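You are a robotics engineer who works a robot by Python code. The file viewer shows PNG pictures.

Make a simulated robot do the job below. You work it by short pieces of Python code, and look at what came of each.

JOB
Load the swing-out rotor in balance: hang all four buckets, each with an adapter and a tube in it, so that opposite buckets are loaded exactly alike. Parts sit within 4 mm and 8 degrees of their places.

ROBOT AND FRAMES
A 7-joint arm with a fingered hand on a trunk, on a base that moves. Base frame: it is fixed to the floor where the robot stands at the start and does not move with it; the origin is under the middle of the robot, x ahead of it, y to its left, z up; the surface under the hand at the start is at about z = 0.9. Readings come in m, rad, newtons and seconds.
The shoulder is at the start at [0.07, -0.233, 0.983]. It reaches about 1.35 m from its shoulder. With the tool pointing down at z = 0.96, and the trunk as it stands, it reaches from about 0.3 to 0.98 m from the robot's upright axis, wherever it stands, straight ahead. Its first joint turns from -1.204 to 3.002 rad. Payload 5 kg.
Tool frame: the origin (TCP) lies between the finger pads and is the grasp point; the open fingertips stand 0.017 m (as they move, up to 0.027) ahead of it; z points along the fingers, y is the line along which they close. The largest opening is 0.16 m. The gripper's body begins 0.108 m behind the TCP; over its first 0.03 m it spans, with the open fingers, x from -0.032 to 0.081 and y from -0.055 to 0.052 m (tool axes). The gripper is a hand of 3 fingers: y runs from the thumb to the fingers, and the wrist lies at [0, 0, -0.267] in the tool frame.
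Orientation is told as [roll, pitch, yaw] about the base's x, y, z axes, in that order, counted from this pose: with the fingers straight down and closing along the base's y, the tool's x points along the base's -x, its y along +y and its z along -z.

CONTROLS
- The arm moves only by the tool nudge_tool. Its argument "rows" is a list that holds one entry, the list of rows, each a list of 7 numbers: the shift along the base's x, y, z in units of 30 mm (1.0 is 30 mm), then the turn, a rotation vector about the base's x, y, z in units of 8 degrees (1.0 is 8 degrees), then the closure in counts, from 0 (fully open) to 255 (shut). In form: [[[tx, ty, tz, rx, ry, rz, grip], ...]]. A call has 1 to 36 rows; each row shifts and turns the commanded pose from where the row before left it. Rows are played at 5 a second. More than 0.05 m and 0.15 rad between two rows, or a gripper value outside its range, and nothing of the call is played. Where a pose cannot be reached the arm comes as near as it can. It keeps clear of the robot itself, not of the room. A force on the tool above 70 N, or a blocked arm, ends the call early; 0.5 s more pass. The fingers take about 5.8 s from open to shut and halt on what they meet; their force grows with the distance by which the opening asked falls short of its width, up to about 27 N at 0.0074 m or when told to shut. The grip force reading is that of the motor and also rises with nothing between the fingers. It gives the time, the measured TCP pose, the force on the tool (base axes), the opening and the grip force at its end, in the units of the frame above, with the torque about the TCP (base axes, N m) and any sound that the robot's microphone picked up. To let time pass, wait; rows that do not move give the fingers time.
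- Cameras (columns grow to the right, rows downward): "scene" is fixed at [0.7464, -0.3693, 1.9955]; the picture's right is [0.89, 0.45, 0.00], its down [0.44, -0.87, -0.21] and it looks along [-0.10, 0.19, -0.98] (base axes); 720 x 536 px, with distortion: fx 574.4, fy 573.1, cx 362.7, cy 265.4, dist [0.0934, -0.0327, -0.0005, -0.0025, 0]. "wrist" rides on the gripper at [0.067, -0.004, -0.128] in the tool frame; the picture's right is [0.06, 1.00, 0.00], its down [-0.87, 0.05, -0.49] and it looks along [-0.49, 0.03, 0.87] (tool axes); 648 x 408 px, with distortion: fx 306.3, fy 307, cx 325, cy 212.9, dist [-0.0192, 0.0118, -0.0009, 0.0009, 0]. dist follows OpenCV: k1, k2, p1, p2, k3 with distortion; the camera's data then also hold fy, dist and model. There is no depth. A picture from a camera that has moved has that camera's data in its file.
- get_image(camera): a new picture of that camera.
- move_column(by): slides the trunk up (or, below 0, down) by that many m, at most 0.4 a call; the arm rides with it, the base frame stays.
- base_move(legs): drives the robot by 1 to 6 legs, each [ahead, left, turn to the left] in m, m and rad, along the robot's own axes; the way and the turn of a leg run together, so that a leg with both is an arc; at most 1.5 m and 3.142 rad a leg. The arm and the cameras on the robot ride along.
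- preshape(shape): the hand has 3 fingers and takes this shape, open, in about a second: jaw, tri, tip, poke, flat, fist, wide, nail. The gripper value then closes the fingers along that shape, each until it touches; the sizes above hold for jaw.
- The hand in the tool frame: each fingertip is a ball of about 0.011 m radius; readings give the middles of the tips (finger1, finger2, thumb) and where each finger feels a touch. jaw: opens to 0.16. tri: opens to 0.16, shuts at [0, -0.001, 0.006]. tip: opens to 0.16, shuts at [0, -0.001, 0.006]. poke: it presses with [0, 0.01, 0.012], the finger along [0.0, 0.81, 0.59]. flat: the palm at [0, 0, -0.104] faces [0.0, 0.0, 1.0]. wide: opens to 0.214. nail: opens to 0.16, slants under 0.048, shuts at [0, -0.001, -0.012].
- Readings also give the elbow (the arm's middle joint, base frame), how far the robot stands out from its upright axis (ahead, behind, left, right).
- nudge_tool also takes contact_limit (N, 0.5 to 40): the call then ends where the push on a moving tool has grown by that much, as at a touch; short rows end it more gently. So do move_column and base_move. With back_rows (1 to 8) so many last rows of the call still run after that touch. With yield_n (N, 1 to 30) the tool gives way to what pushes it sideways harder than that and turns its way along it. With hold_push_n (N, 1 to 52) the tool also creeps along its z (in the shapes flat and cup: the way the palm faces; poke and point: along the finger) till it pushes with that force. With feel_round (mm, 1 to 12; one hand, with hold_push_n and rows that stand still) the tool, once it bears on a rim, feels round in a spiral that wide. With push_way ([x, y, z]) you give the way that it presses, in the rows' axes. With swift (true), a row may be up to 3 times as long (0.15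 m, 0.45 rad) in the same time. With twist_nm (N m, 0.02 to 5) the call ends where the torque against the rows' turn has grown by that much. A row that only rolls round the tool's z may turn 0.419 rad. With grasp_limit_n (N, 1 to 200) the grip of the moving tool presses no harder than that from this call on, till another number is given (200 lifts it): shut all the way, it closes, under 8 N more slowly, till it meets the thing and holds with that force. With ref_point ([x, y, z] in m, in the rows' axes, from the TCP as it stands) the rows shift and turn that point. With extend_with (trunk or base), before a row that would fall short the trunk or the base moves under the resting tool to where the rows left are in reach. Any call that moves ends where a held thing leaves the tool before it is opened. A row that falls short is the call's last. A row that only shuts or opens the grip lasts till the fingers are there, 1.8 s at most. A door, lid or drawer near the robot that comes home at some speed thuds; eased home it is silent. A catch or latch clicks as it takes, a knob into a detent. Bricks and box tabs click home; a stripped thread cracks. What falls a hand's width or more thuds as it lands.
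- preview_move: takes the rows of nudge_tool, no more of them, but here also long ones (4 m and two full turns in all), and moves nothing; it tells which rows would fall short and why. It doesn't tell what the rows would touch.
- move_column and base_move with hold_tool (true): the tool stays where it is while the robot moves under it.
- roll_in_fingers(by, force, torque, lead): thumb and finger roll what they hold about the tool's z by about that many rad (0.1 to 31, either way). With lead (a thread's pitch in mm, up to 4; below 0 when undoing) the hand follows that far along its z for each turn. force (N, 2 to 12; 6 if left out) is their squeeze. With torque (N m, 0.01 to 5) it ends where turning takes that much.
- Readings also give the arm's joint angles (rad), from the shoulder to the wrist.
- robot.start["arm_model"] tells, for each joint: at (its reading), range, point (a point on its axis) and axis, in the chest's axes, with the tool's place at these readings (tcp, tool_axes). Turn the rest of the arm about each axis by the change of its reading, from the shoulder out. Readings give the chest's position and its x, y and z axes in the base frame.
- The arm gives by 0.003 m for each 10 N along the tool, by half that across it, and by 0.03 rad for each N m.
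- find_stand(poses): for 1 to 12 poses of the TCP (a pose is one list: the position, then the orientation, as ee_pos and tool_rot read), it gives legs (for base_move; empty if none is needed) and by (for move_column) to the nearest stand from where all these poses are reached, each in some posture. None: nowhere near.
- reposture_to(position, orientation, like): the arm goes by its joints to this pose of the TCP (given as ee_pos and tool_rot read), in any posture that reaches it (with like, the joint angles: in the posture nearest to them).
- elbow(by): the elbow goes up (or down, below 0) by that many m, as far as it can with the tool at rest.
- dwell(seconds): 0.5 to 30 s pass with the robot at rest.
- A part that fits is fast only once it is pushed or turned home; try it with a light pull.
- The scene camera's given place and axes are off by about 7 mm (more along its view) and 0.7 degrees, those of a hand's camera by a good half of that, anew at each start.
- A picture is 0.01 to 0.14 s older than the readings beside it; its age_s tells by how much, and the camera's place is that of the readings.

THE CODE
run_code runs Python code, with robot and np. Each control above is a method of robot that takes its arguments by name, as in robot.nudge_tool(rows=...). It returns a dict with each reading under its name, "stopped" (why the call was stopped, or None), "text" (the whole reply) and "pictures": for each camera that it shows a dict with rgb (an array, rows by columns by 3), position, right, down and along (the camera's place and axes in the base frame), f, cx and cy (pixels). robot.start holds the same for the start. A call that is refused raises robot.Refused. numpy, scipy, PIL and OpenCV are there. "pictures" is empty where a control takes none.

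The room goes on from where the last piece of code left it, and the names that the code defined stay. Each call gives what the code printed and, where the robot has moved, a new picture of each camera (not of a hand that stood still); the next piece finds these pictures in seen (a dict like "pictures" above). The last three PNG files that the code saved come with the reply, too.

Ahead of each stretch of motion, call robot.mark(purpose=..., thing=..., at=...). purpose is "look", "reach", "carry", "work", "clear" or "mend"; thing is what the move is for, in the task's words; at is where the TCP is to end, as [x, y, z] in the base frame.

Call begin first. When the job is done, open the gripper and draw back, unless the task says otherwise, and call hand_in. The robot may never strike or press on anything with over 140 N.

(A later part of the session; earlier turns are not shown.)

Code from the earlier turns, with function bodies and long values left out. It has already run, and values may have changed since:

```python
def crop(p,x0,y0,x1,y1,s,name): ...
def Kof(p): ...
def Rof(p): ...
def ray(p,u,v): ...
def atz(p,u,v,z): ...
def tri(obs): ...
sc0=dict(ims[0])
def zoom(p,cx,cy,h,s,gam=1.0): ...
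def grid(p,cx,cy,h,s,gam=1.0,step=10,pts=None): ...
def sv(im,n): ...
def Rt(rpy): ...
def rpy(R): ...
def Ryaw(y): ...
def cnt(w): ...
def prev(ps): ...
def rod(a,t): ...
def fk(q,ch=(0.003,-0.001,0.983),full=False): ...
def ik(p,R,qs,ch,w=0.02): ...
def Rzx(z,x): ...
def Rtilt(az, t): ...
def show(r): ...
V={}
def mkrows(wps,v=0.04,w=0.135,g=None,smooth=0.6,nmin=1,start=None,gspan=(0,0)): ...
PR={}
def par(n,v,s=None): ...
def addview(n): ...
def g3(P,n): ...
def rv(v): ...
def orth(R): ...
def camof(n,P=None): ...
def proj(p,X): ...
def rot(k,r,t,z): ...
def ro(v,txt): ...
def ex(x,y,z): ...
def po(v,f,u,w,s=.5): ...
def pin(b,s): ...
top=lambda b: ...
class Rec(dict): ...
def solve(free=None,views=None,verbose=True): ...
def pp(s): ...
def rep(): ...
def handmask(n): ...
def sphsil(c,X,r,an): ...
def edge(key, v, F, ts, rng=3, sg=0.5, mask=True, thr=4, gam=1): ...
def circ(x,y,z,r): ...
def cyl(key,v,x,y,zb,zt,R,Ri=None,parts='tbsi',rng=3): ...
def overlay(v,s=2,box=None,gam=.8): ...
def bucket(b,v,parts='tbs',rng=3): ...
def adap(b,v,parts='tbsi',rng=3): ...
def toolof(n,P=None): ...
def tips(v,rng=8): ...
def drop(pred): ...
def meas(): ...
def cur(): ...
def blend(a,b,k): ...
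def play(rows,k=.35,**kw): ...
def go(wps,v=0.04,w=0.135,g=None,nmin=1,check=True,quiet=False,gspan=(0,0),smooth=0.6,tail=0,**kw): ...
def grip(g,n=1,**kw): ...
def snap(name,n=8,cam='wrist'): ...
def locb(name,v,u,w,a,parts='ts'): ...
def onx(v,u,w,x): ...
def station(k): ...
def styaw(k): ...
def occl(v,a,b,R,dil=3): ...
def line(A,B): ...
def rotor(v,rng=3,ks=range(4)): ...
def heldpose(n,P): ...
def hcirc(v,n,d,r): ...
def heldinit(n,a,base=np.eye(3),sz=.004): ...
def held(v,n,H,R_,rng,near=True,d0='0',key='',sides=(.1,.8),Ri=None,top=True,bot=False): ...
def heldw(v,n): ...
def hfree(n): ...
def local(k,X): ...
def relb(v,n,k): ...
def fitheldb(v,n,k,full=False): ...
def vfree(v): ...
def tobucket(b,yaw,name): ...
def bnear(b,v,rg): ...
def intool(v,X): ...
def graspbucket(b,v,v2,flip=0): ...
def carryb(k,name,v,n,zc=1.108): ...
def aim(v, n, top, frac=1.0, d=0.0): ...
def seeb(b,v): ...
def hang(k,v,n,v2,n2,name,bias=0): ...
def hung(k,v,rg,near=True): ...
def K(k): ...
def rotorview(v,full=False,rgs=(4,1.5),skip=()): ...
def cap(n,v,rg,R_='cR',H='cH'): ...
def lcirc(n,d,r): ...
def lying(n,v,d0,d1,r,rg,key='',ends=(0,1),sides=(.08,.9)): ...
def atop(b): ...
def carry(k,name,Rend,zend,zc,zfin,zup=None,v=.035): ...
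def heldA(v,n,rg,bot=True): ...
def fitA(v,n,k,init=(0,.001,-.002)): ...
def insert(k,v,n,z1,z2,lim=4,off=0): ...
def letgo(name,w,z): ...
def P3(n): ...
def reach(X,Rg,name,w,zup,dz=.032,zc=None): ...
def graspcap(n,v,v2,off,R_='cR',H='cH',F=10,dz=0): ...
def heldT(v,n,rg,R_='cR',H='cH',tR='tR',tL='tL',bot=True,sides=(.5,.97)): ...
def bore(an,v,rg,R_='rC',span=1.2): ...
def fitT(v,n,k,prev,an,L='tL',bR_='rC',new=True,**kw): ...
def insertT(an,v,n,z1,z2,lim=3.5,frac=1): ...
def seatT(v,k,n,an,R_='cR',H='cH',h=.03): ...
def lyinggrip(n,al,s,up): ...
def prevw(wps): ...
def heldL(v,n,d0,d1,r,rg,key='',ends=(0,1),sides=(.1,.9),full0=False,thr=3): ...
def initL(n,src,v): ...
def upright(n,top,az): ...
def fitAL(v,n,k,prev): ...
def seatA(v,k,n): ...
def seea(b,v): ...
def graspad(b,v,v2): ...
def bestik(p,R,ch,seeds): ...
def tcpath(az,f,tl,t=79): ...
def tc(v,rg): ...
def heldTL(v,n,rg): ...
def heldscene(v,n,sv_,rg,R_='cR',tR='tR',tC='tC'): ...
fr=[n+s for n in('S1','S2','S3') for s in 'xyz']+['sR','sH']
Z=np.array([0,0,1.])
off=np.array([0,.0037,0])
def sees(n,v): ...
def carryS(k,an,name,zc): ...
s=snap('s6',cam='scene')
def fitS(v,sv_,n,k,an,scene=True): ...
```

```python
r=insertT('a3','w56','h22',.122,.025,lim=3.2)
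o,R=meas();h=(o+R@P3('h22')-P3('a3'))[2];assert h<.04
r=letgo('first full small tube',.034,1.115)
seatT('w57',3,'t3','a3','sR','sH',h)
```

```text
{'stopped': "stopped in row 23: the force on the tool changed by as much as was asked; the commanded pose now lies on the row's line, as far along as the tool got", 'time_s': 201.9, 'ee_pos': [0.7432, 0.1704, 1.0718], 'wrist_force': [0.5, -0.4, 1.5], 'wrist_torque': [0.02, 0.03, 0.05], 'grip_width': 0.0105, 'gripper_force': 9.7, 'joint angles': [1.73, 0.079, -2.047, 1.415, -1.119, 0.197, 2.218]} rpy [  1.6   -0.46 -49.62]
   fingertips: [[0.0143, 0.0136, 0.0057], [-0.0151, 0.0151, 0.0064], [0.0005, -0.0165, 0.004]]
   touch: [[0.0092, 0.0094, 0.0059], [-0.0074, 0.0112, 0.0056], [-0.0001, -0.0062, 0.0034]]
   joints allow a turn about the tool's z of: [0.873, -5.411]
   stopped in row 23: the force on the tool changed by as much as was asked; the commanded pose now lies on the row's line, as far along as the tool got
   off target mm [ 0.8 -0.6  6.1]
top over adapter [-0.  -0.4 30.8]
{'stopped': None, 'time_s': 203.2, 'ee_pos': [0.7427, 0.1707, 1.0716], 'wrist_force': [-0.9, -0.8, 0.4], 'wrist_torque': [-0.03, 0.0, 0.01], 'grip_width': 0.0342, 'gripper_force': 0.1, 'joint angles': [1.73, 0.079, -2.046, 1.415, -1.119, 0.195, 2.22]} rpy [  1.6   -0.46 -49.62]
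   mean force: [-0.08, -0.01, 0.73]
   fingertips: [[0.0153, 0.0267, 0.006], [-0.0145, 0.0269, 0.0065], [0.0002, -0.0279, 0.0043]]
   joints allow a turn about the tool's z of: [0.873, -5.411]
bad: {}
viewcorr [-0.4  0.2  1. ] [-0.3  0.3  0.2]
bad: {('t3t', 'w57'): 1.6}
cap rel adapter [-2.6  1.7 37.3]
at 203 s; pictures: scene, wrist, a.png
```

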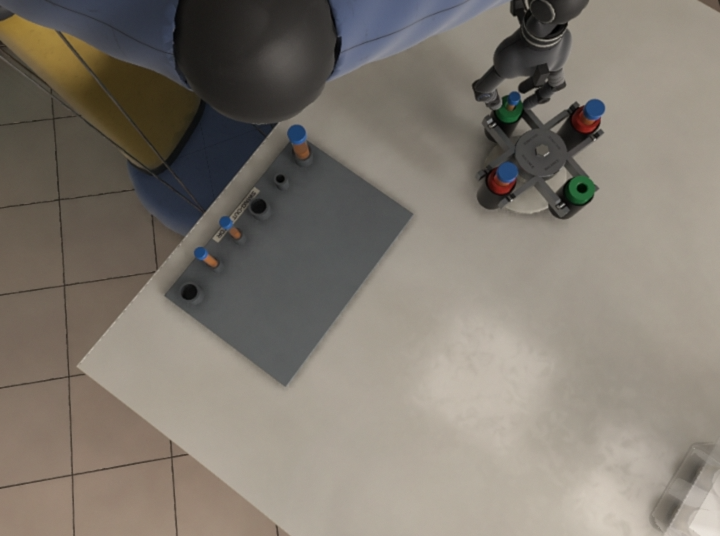

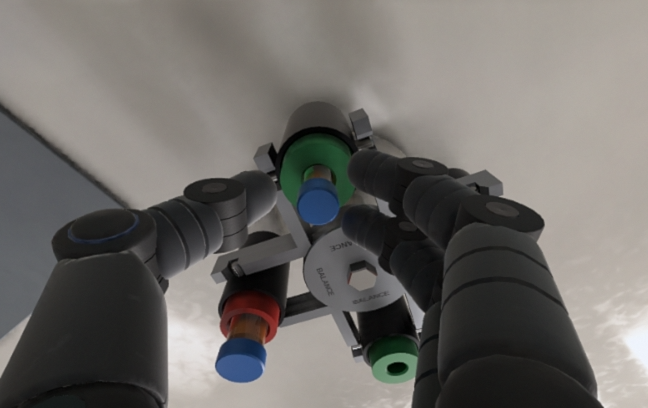

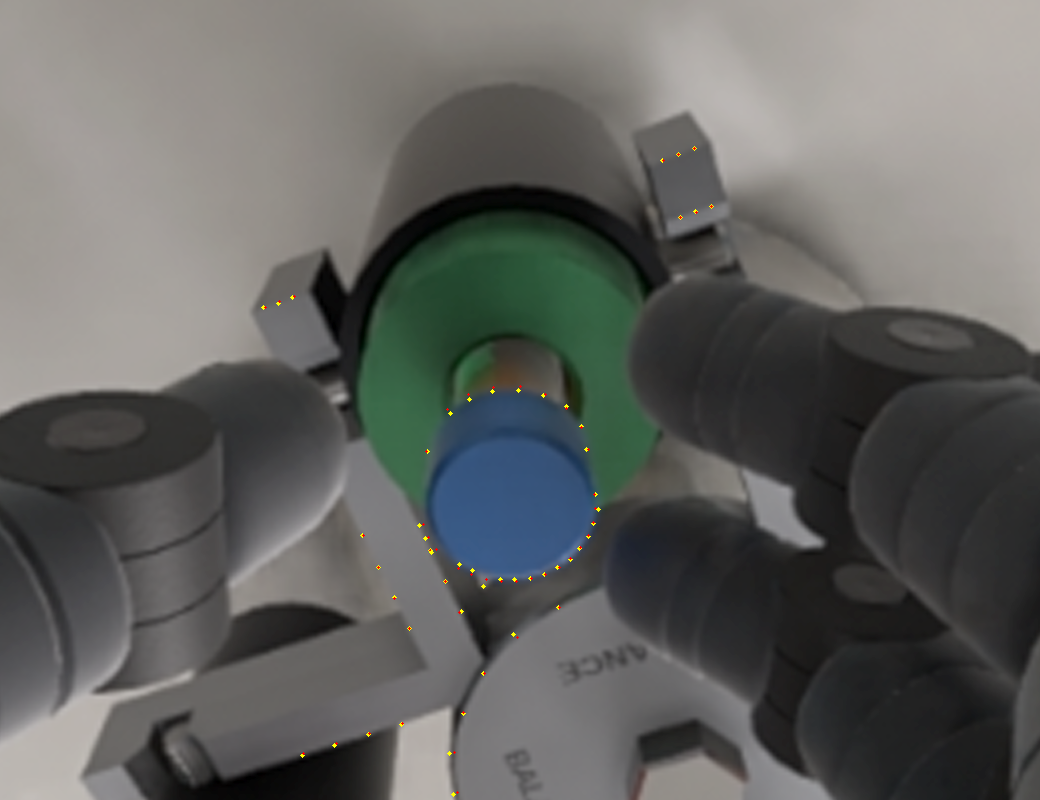

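```python
drop(lambda k:k[0].startswith('t3'))
for s,x in zip('xyz',P3('a3')+Z*.0308): PR['t3'+s]=x
for rg in(1.5,1.2): cap('t3','w57',rg,'sR','sH');solve(free=['t3x','t3y','t3z'],views=['w57'])
print((P3('t3')-P3('a3'))*1e3)
Rg=Ryaw(-55);r=reach(P3('S3')-Rg@off,Rg,'second full small tube',.04,1.118,dz=.033,zc=1.08)
sees('S3','w58')
```

```text
bad: {}
bad: {}
[ 0.27281577 -0.17930445 31.31152294]
{'stopped': None, 'time_s': 207.7, 'ee_pos': [0.3852, -0.3113, 1.0568], 'wrist_force': [0.5, -0.3, 0.0], 'wrist_torque': [-0.03, 0.01, -0.02], 'grip_width': 0.04, 'gripper_force': 0.2, 'joint angles': [1.831, 1.148, -2.218, 2.398, -1.218, -0.225, 2.143]} rpy [ -0.34  -0.11 -55.29]
   fingertips: [[0.0153, 0.0306, 0.0062], [-0.015, 0.03, 0.0054], [-0.0006, -0.0322, 0.0048]]
   joints allow a turn about the tool's z of: [0.873, -5.061]
   off target mm [-0.8 -0.5 -0. ]
bad: {}
[-0.00130854  0.00070126  0.00069402] [ 0.00033351  0.00102208 -0.00019063]
at 208 s; pictures: scene, wrist, a.png
```

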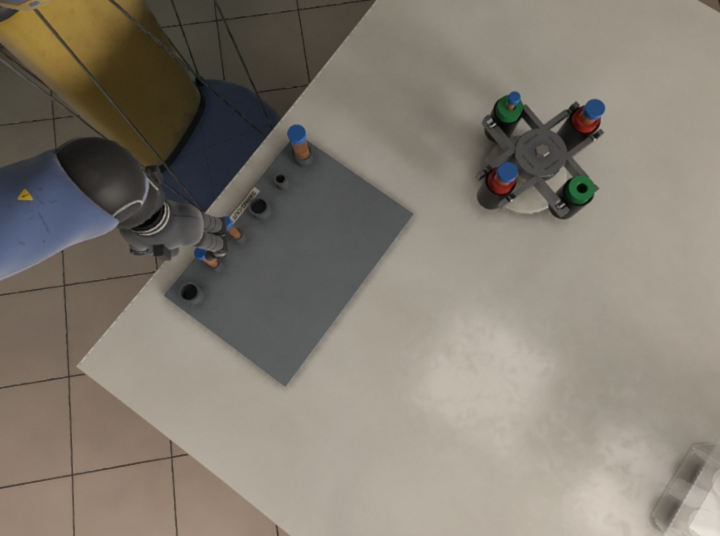

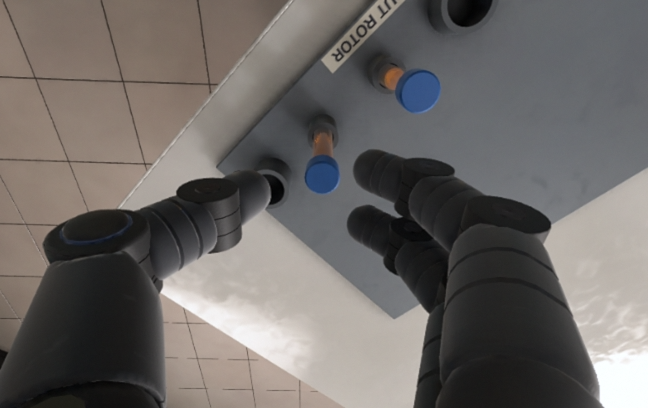

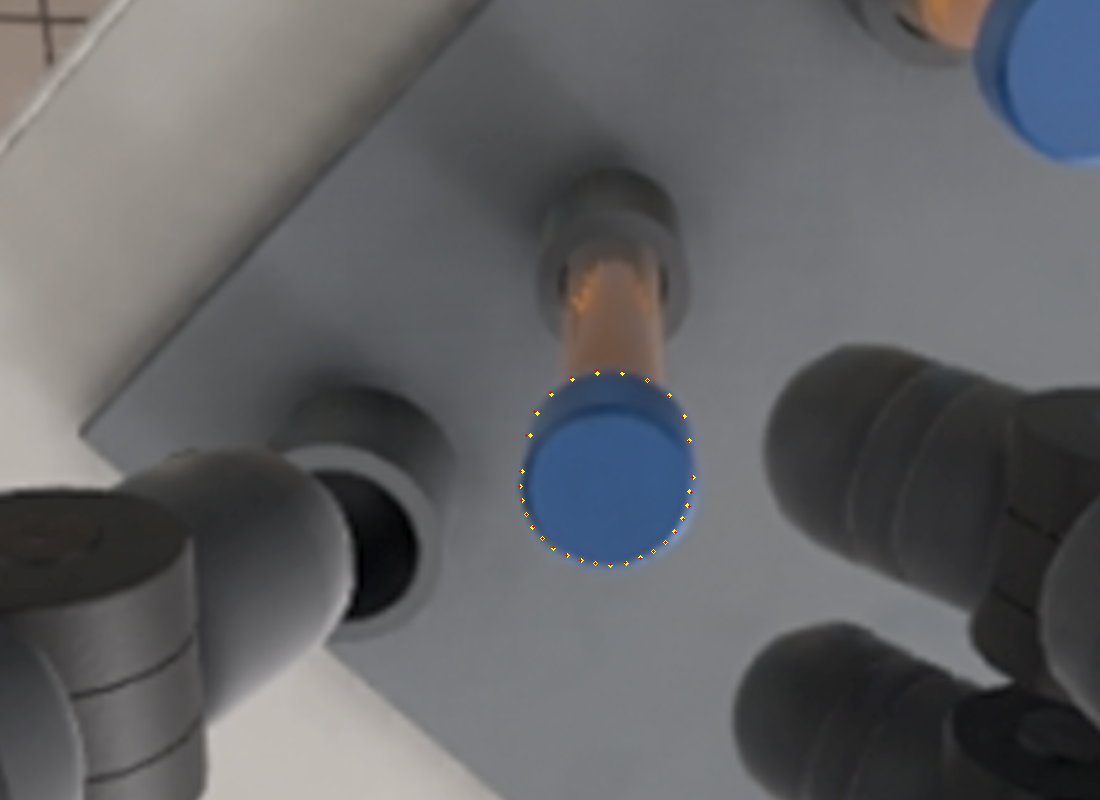

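```python
r=graspcap('S3','w58','w59',off,'sR','sH',F=10,dz=.0005)
assert .008<r['grip_width']<.013 and '-]' not in r['text']
r=carryS(1,'a1','second full small tube',1.207)
snap('w60');s=snap('s7',cam='scene')
fitS('w60','s7','h23',1,'a1',scene=False)
```

```text
delta [ 0.0018 -0.0002 -0.0325]
{'stopped': None, 'time_s': 208.9, 'ee_pos': [0.387, -0.308, 1.0257], 'wrist_force': [0.3, -0.1, 0.3], 'wrist_torque': [0.02, 0.05, 0.0], 'grip_width': 0.04, 'gripper_force': 0.0, 'joint angles': [1.723, 1.145, -2.164, 2.363, -1.206, -0.276, 2.117]} rpy [ -0.23  -0.23 -55.58]
   fingertips: [[0.0153, 0.0306, 0.0062], [-0.015, 0.03, 0.0054], [-0.0006, -0.0322, 0.0048]]
   joints allow a turn about the tool's z of: [0.873, -5.061]
   off target mm [-0.5  3.1  1.4]
bad: {}
top in tool [-0.0016  0.0034 -0.001 ] 20
{'stopped': None, 'time_s': 210.8, 'ee_pos': [0.3871, -0.3082, 1.0253], 'wrist_force': [-0.5, 0.0, -0.1], 'wrist_torque': [-0.03, -0.03, -0.01], 'grip_width': 0.0109, 'gripper_force': 10.5, 'joint angles': [1.719, 1.145, -2.164, 2.361, -1.204, -0.279, 2.115]} rpy [ -0.23  -0.23 -55.58]
   mean force: [0.04, -0.04, 0.11]
   fingertips: [[0.0149, 0.0128, 0.0064], [-0.0156, 0.0143, 0.0063], [0.0004, -0.0172, 0.0045]]
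   touch: [[0.0081, 0.0079, 0.0058], [-0.0077, 0.0087, 0.0059], [-0.0017, -0.0079, 0.0038]]
   joints allow a turn about the tool's z of: [0.873, -5.061]
{'stopped': None, 'time_s': 217.7, 'ee_pos': [0.914, 0.0864, 1.1694], 'wrist_force': [0.2, 0.0, 0.5], 'wrist_torque': [0.0, 0.0, 0.01], 'grip_width': 0.0097, 'gripper_force': 10.6, 'joint angles': [1.765, 0.005, -2.093, 0.88, -1.272, 0.464, 1.772]} rpy [  0.23  -0.34 -50.08]
   fingertips: [[0.0149, 0.0128, 0.0064], [-0.0156, 0.0143, 0.0063], [0.0004, -0.0172, 0.0045]]
   touch: [[0.0082, 0.0079, 0.0058], [-0.0077, 0.0089, 0.005], [-0.0009, -0.0082, 0.0042]]
   joints allow a turn about the tool's z of: [1.396, -5.061]
   off target mm [-1.4 -2.2 -1.6]
bad: {('h23t', 'w60'): 1.2}
viewcorr [ 0.2  0.4 -0.3] [1.  0.1 1.1]
bad: {}
bad: {}
h23x=-0.4(0.4) h23y=2.2(0.1) h23z=-0.3(0.7) h23u=5.0(1.8) h23v=-3.6(4.0) uR=7.4(0.2) uC=103.6(2.5)
adapter rel [-0.2  0.7 15.4]
top [ -2.7  -2.3 129.9] foot [-1.8 -3.1 12.9]
[[611.04629829 158.6470363 ]
 [582.10858169 185.99485859]
 [581.08282283 187.4422414 ]]
at 218 s; pictures: scene, wrist, a.png, b.png
```

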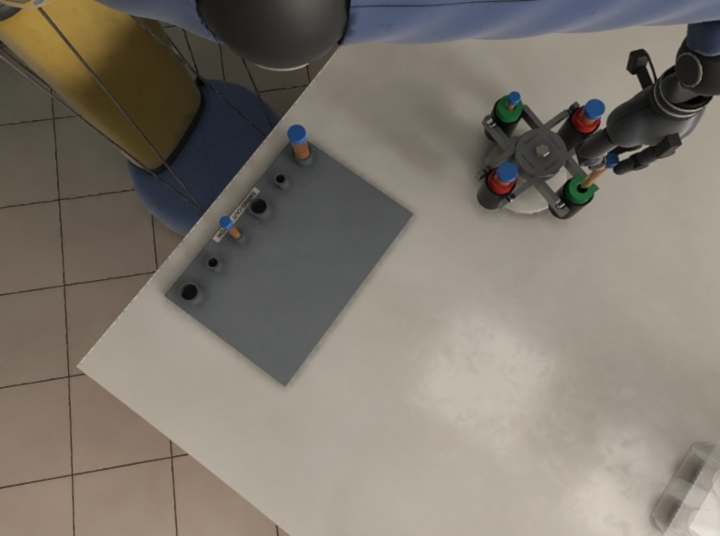

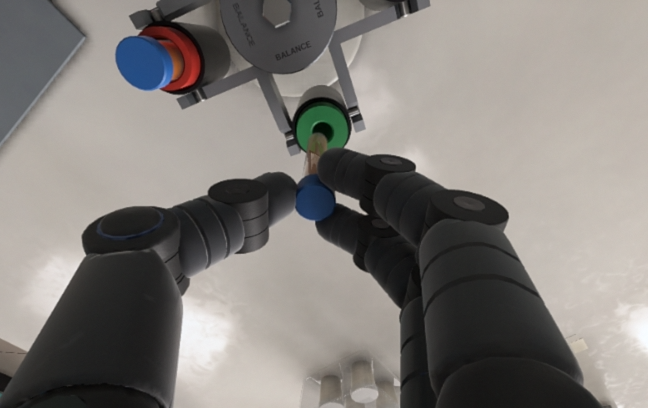

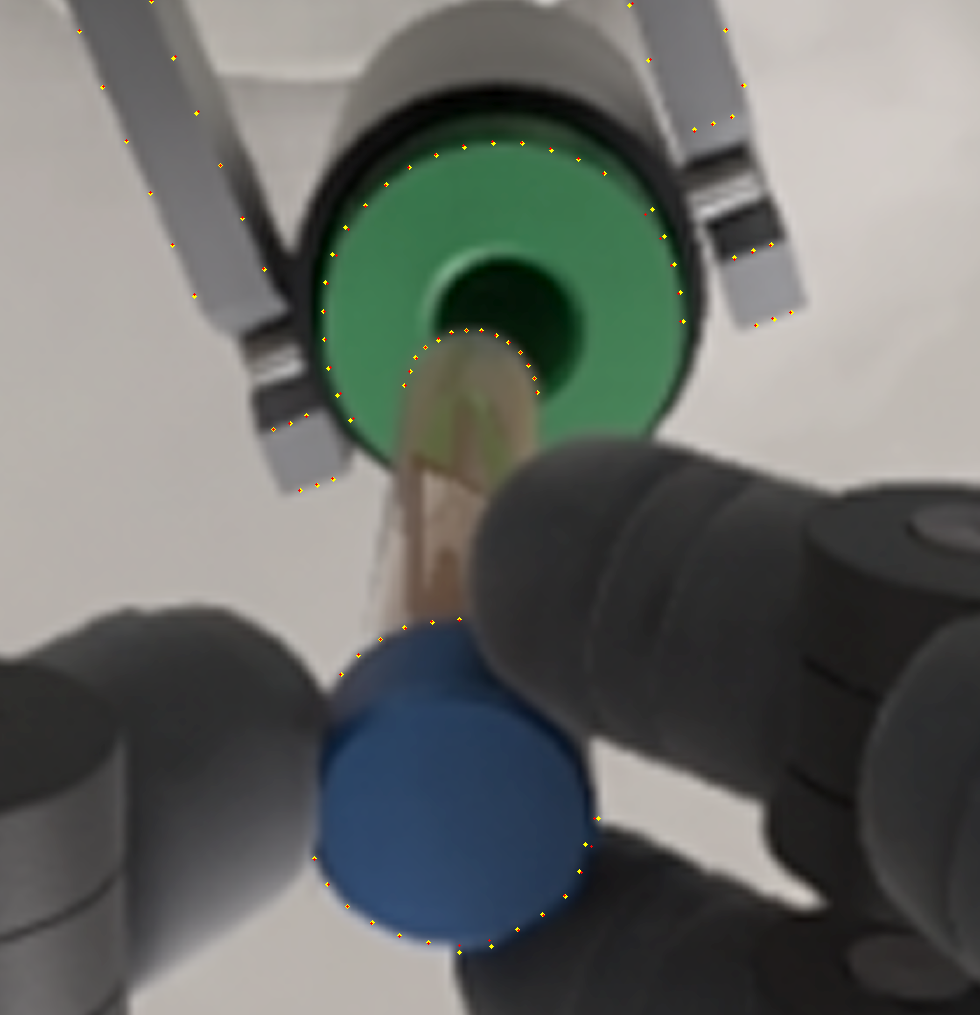

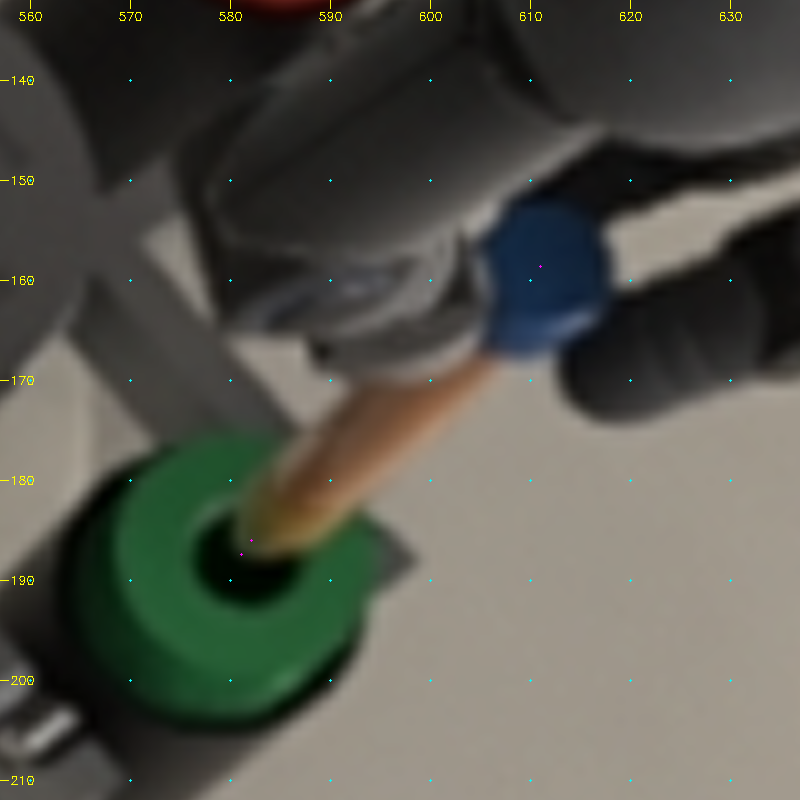

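```python
r=insertT('a1','w60','h23',.123,.026,lim=3.2)
o,R=meas();h=(o+R@P3('h23')-P3('a1'))[2];assert h<.04
r=letgo('second full small tube',.034,1.2)
seatT('w61',1,'t1','a1','sR','sH',h)
```

```text
{'stopped': "stopped in row 22: the force on the tool changed by as much as was asked; the commanded pose now lies on the row's line, as far along as the tool got", 'time_s': 222.6, 'ee_pos': [0.9183, 0.0894, 1.0732], 'wrist_force': [0.4, 0.1, 1.0], 'wrist_torque': [0.02, -0.02, -0.02], 'grip_width': 0.0097, 'gripper_force': 9.8, 'joint angles': [1.646, -0.031, -2.131, 0.782, -1.203, 0.449, 1.751]} rpy [ -0.06   0.4  -49.96]
   fingertips: [[0.0149, 0.0128, 0.0064], [-0.0156, 0.0143, 0.0063], [0.0004, -0.0172, 0.0045]]
   touch: [[0.0079, 0.0081, 0.0064], [-0.0078, 0.009, 0.0065], [-0.0015, -0.0078, 0.0041]]
   joints allow a turn about the tool's z of: [1.396, -5.061]
   stopped in row 22: the force on the tool changed by as much as was asked; the commanded pose now lies on the row's line, as far along as the tool got
   off target mm [ 0.7 -0.8  6.6]
top over adapter [ 2.  -0.1 32.2]
{'stopped': None, 'time_s': 224.3, 'ee_pos': [0.9166, 0.0892, 1.0735], 'wrist_force': [-0.8, 0.6, 0.0], 'wrist_torque': [0.04, 0.0, 0.0], 'grip_width': 0.0346, 'gripper_force': 0.0, 'joint angles': [1.648, -0.028, -2.129, 0.787, -1.203, 0.447, 1.751]} rpy [ -0.06   0.46 -50.13]
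   mean force: [-0.15, 0.07, 0.24]
   fingertips: [[0.0147, 0.0284, 0.0058], [-0.0149, 0.0284, 0.0064], [0.0006, -0.029, 0.0041]]
   joints allow a turn about the tool's z of: [1.396, -5.061]
bad: {}
viewcorr [-0.6 -0.2 -0.1] [0.9 0.4 1.1]
bad: {('t1t', 'w61'): 1.2}
cap rel adapter [-0.5  1.1 33.4]
at 224 s; pictures: scene, wrist, a.png
```

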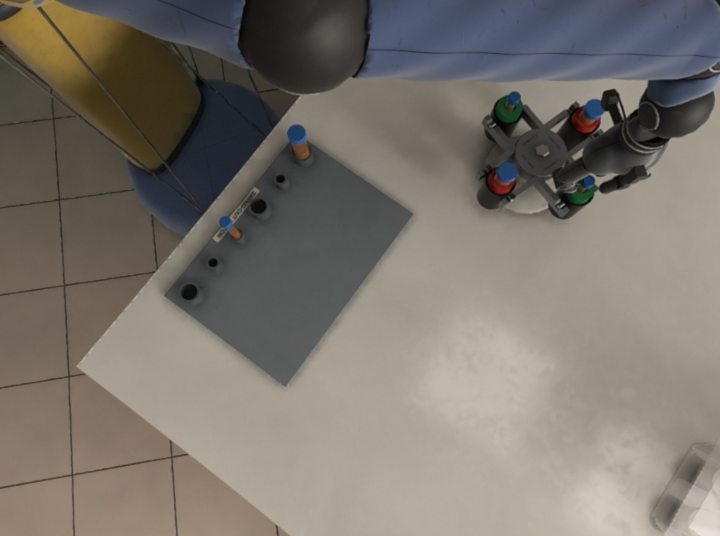

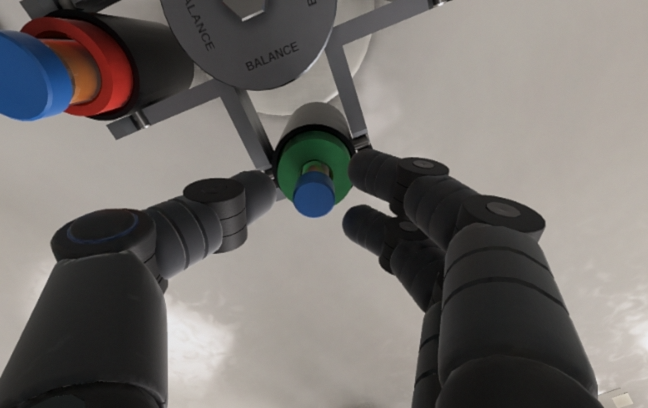

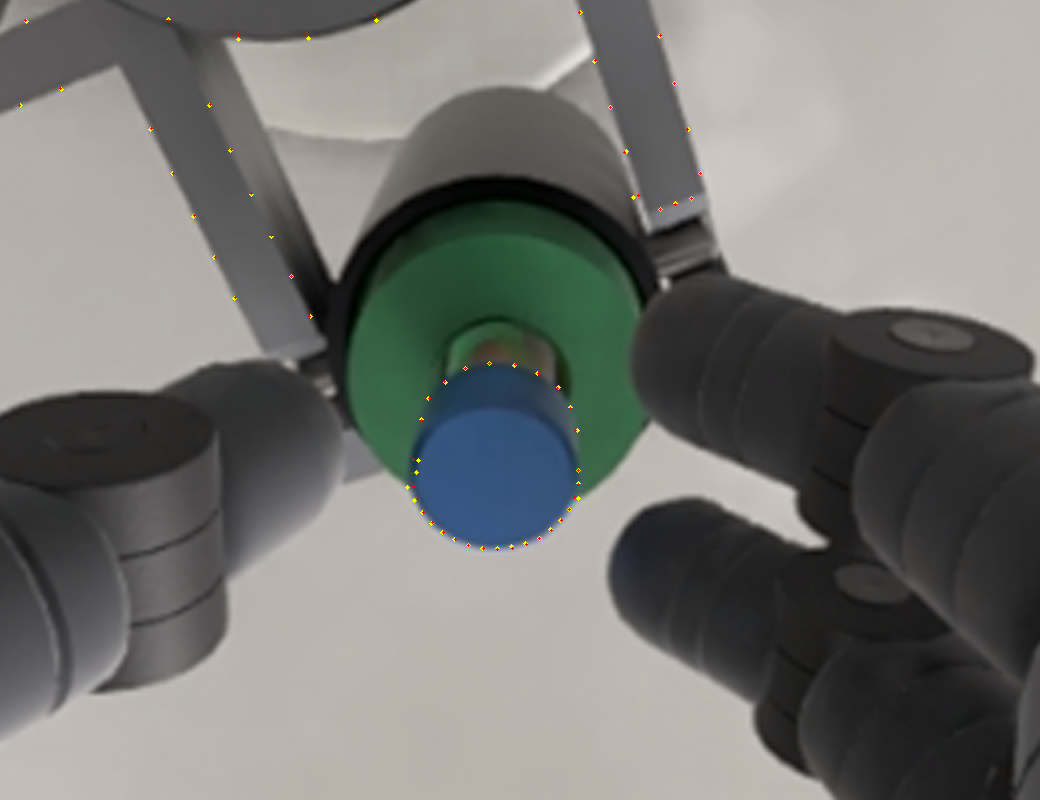

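```python
p0=cur()[0];robot.mark(purpose='clear',thing='loaded rotor',at=[.73,.18,1.22])
r=go([(p0+Z*.065,None),((.73,.18,1.22),Ryaw(-45))],v=.03,g=0,gspan=(.25,0))
v='w62';snap(v);s=snap('s8',cam='scene');rotorview(v)
for k,(R_,H) in enumerate([('cR','cH'),('sR','sH'),('cR','cH'),('sR','sH')]):
    n=f'f{k}'
    for s_,x in zip('xyz',K(k)+Z*.0475): par(n+s_,x,.01)
    V[v]['mask']=handmask(v)
    for rg in (2.5,1.5,1.2):
        for vv in (v,'s8'): cap(n,vv,rg,R_,H)
        solve(free=[n+c for c in 'xyz'],views=[v,'s8'],verbose=False)
    print(k,'cap rad,lat,z',(local(k,P3(n))*1e3).round(1),'rim',(local(k,K(k))*1e3).round(1))
sv(zoom(V[v],350,200,150,4),'a.png');sv(zoom(s,542,155,75,8),'b.png')
sv(np.hstack([zoom(sc0,260,200,110,3),zoom(s,260,200,110,3)]),'c.png')
```

```text
{'stopped': None, 'time_s': 227.5, 'ee_pos': [0.7282, 0.1797, 1.222], 'wrist_force': [-0.6, -0.3, 0.4], 'wrist_torque': [0.0, 0.03, -0.03], 'grip_width': 0.1596, 'gripper_force': 0.1, 'joint angles': [1.922, 0.077, -2.004, 1.468, -1.203, 0.384, 2.18]} rpy [  0.     0.06 -45.38]
   fingertips: [[0.0142, 0.0915, 0.0063], [-0.0153, 0.091, 0.0068], [-0.0001, -0.0924, 0.0052]]
   joints allow a turn about the tool's z of: [0.873, -5.411]
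   off target mm [-1.8 -0.3  2. ]
bad: {('k1n', 'w62'): 2.5, ('k3t', 'w62'): 1.3}
viewcorr [ 0.3 -0.   0. ] [ 1.1  0.2 -0.5]
0 cap rad,lat,z [-1.1  2.  70.3] rim [-0.3  1.3 22.5]
1 cap rad,lat,z [-0.9  1.7 70.7] rim [ 0.5  0.6 22.5]
2 cap rad,lat,z [-1.9 -1.4 69.9] rim [-0.4 -0.8 22.5]
3 cap rad,lat,z [ 0.   0.6 71.4] rim [-0.8  0.4 22.5]
at 228 s; pictures: scene, wrist, a.png, b.png, c.png
```

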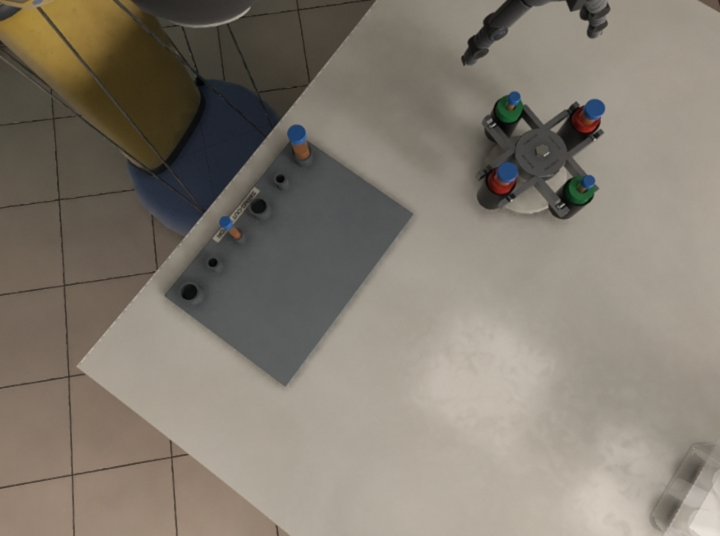

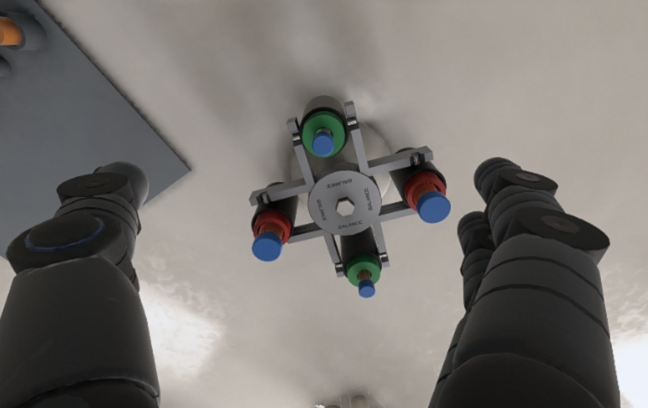

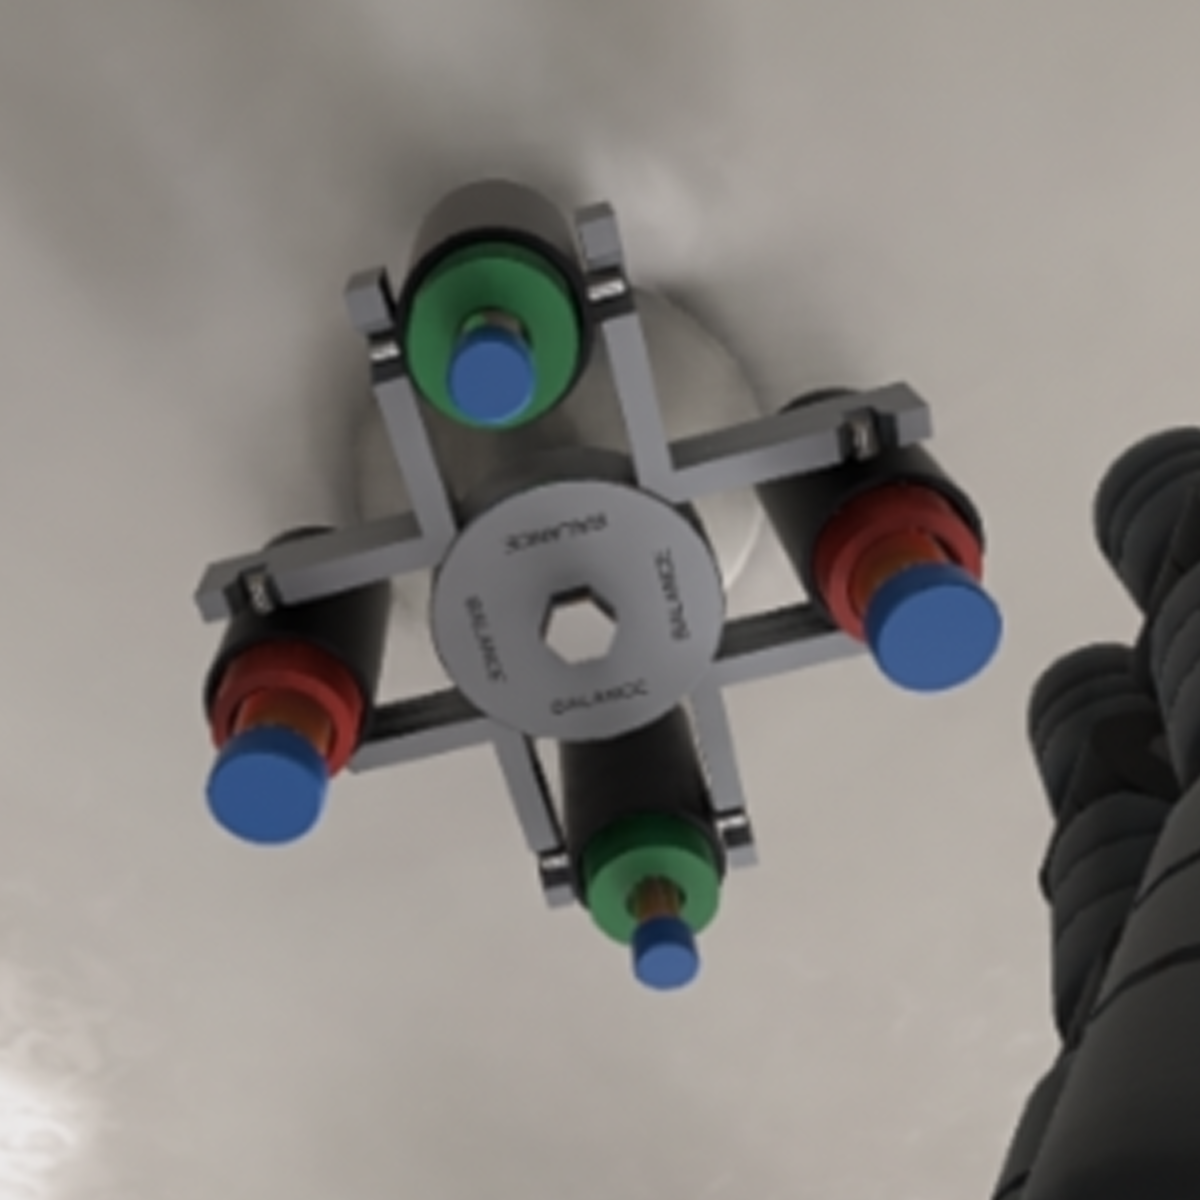

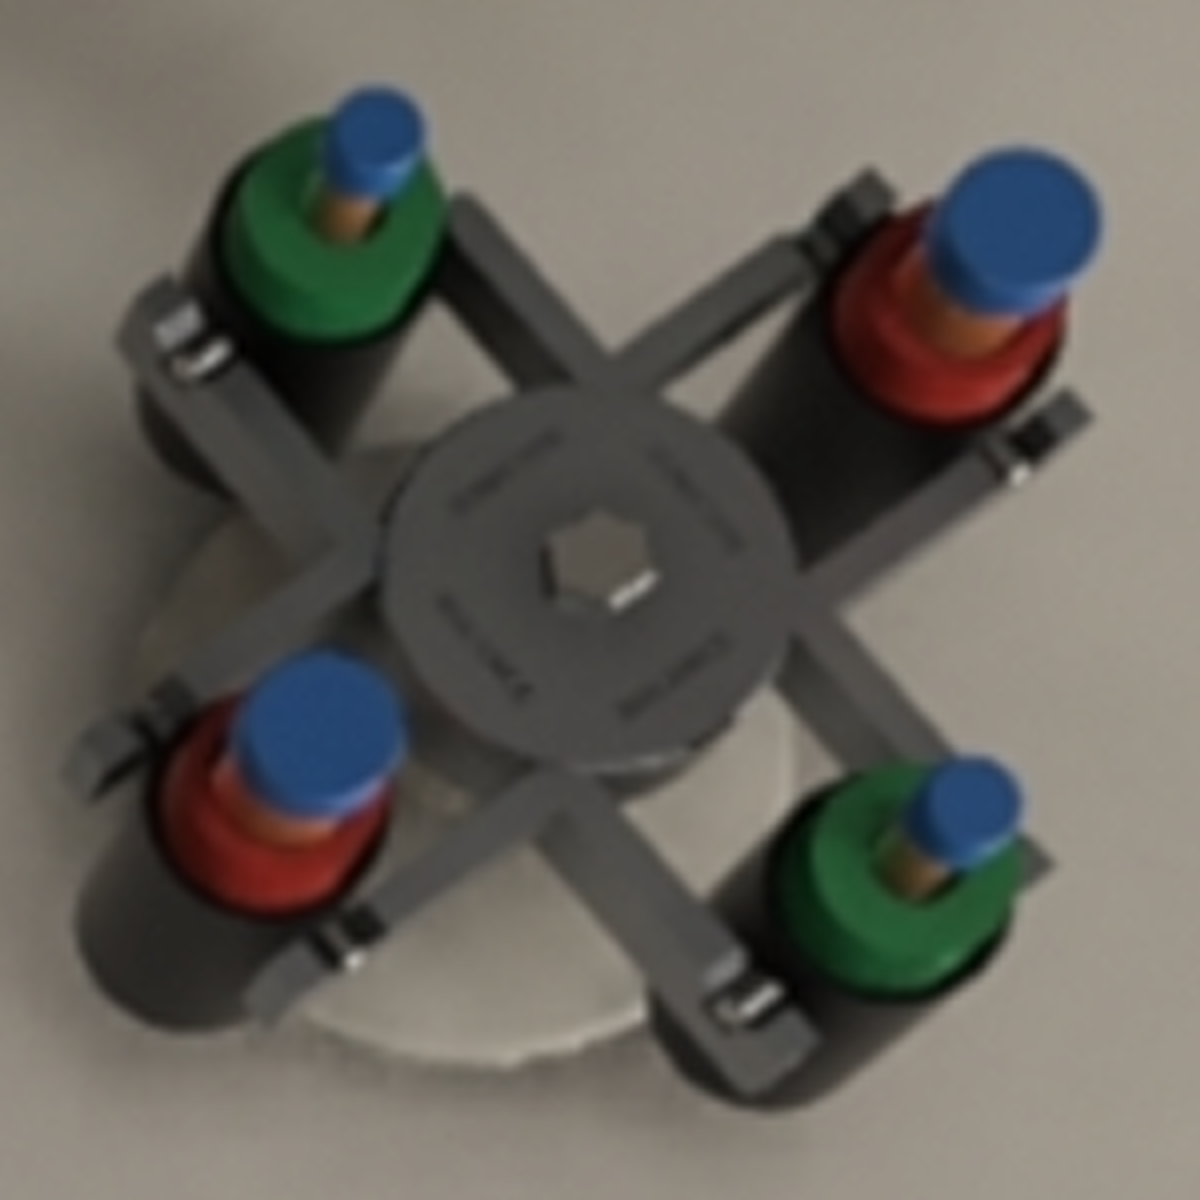

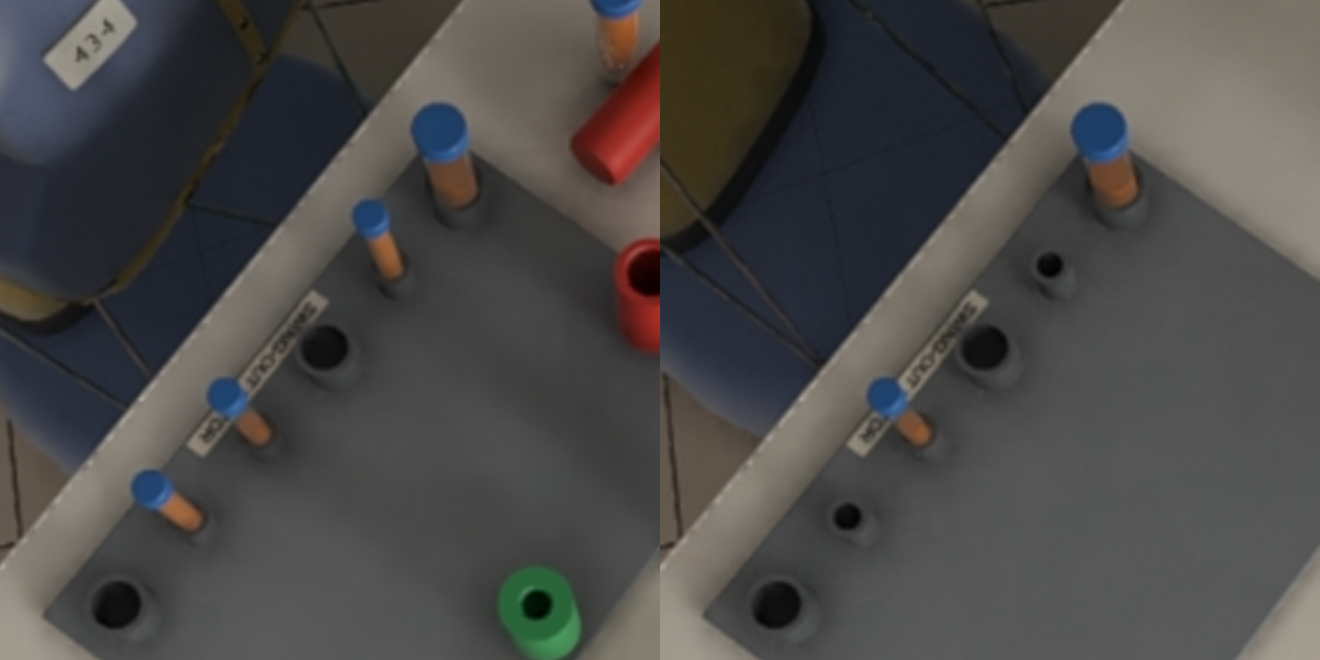

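Request:
hand_in()

```text
Handed in.
```

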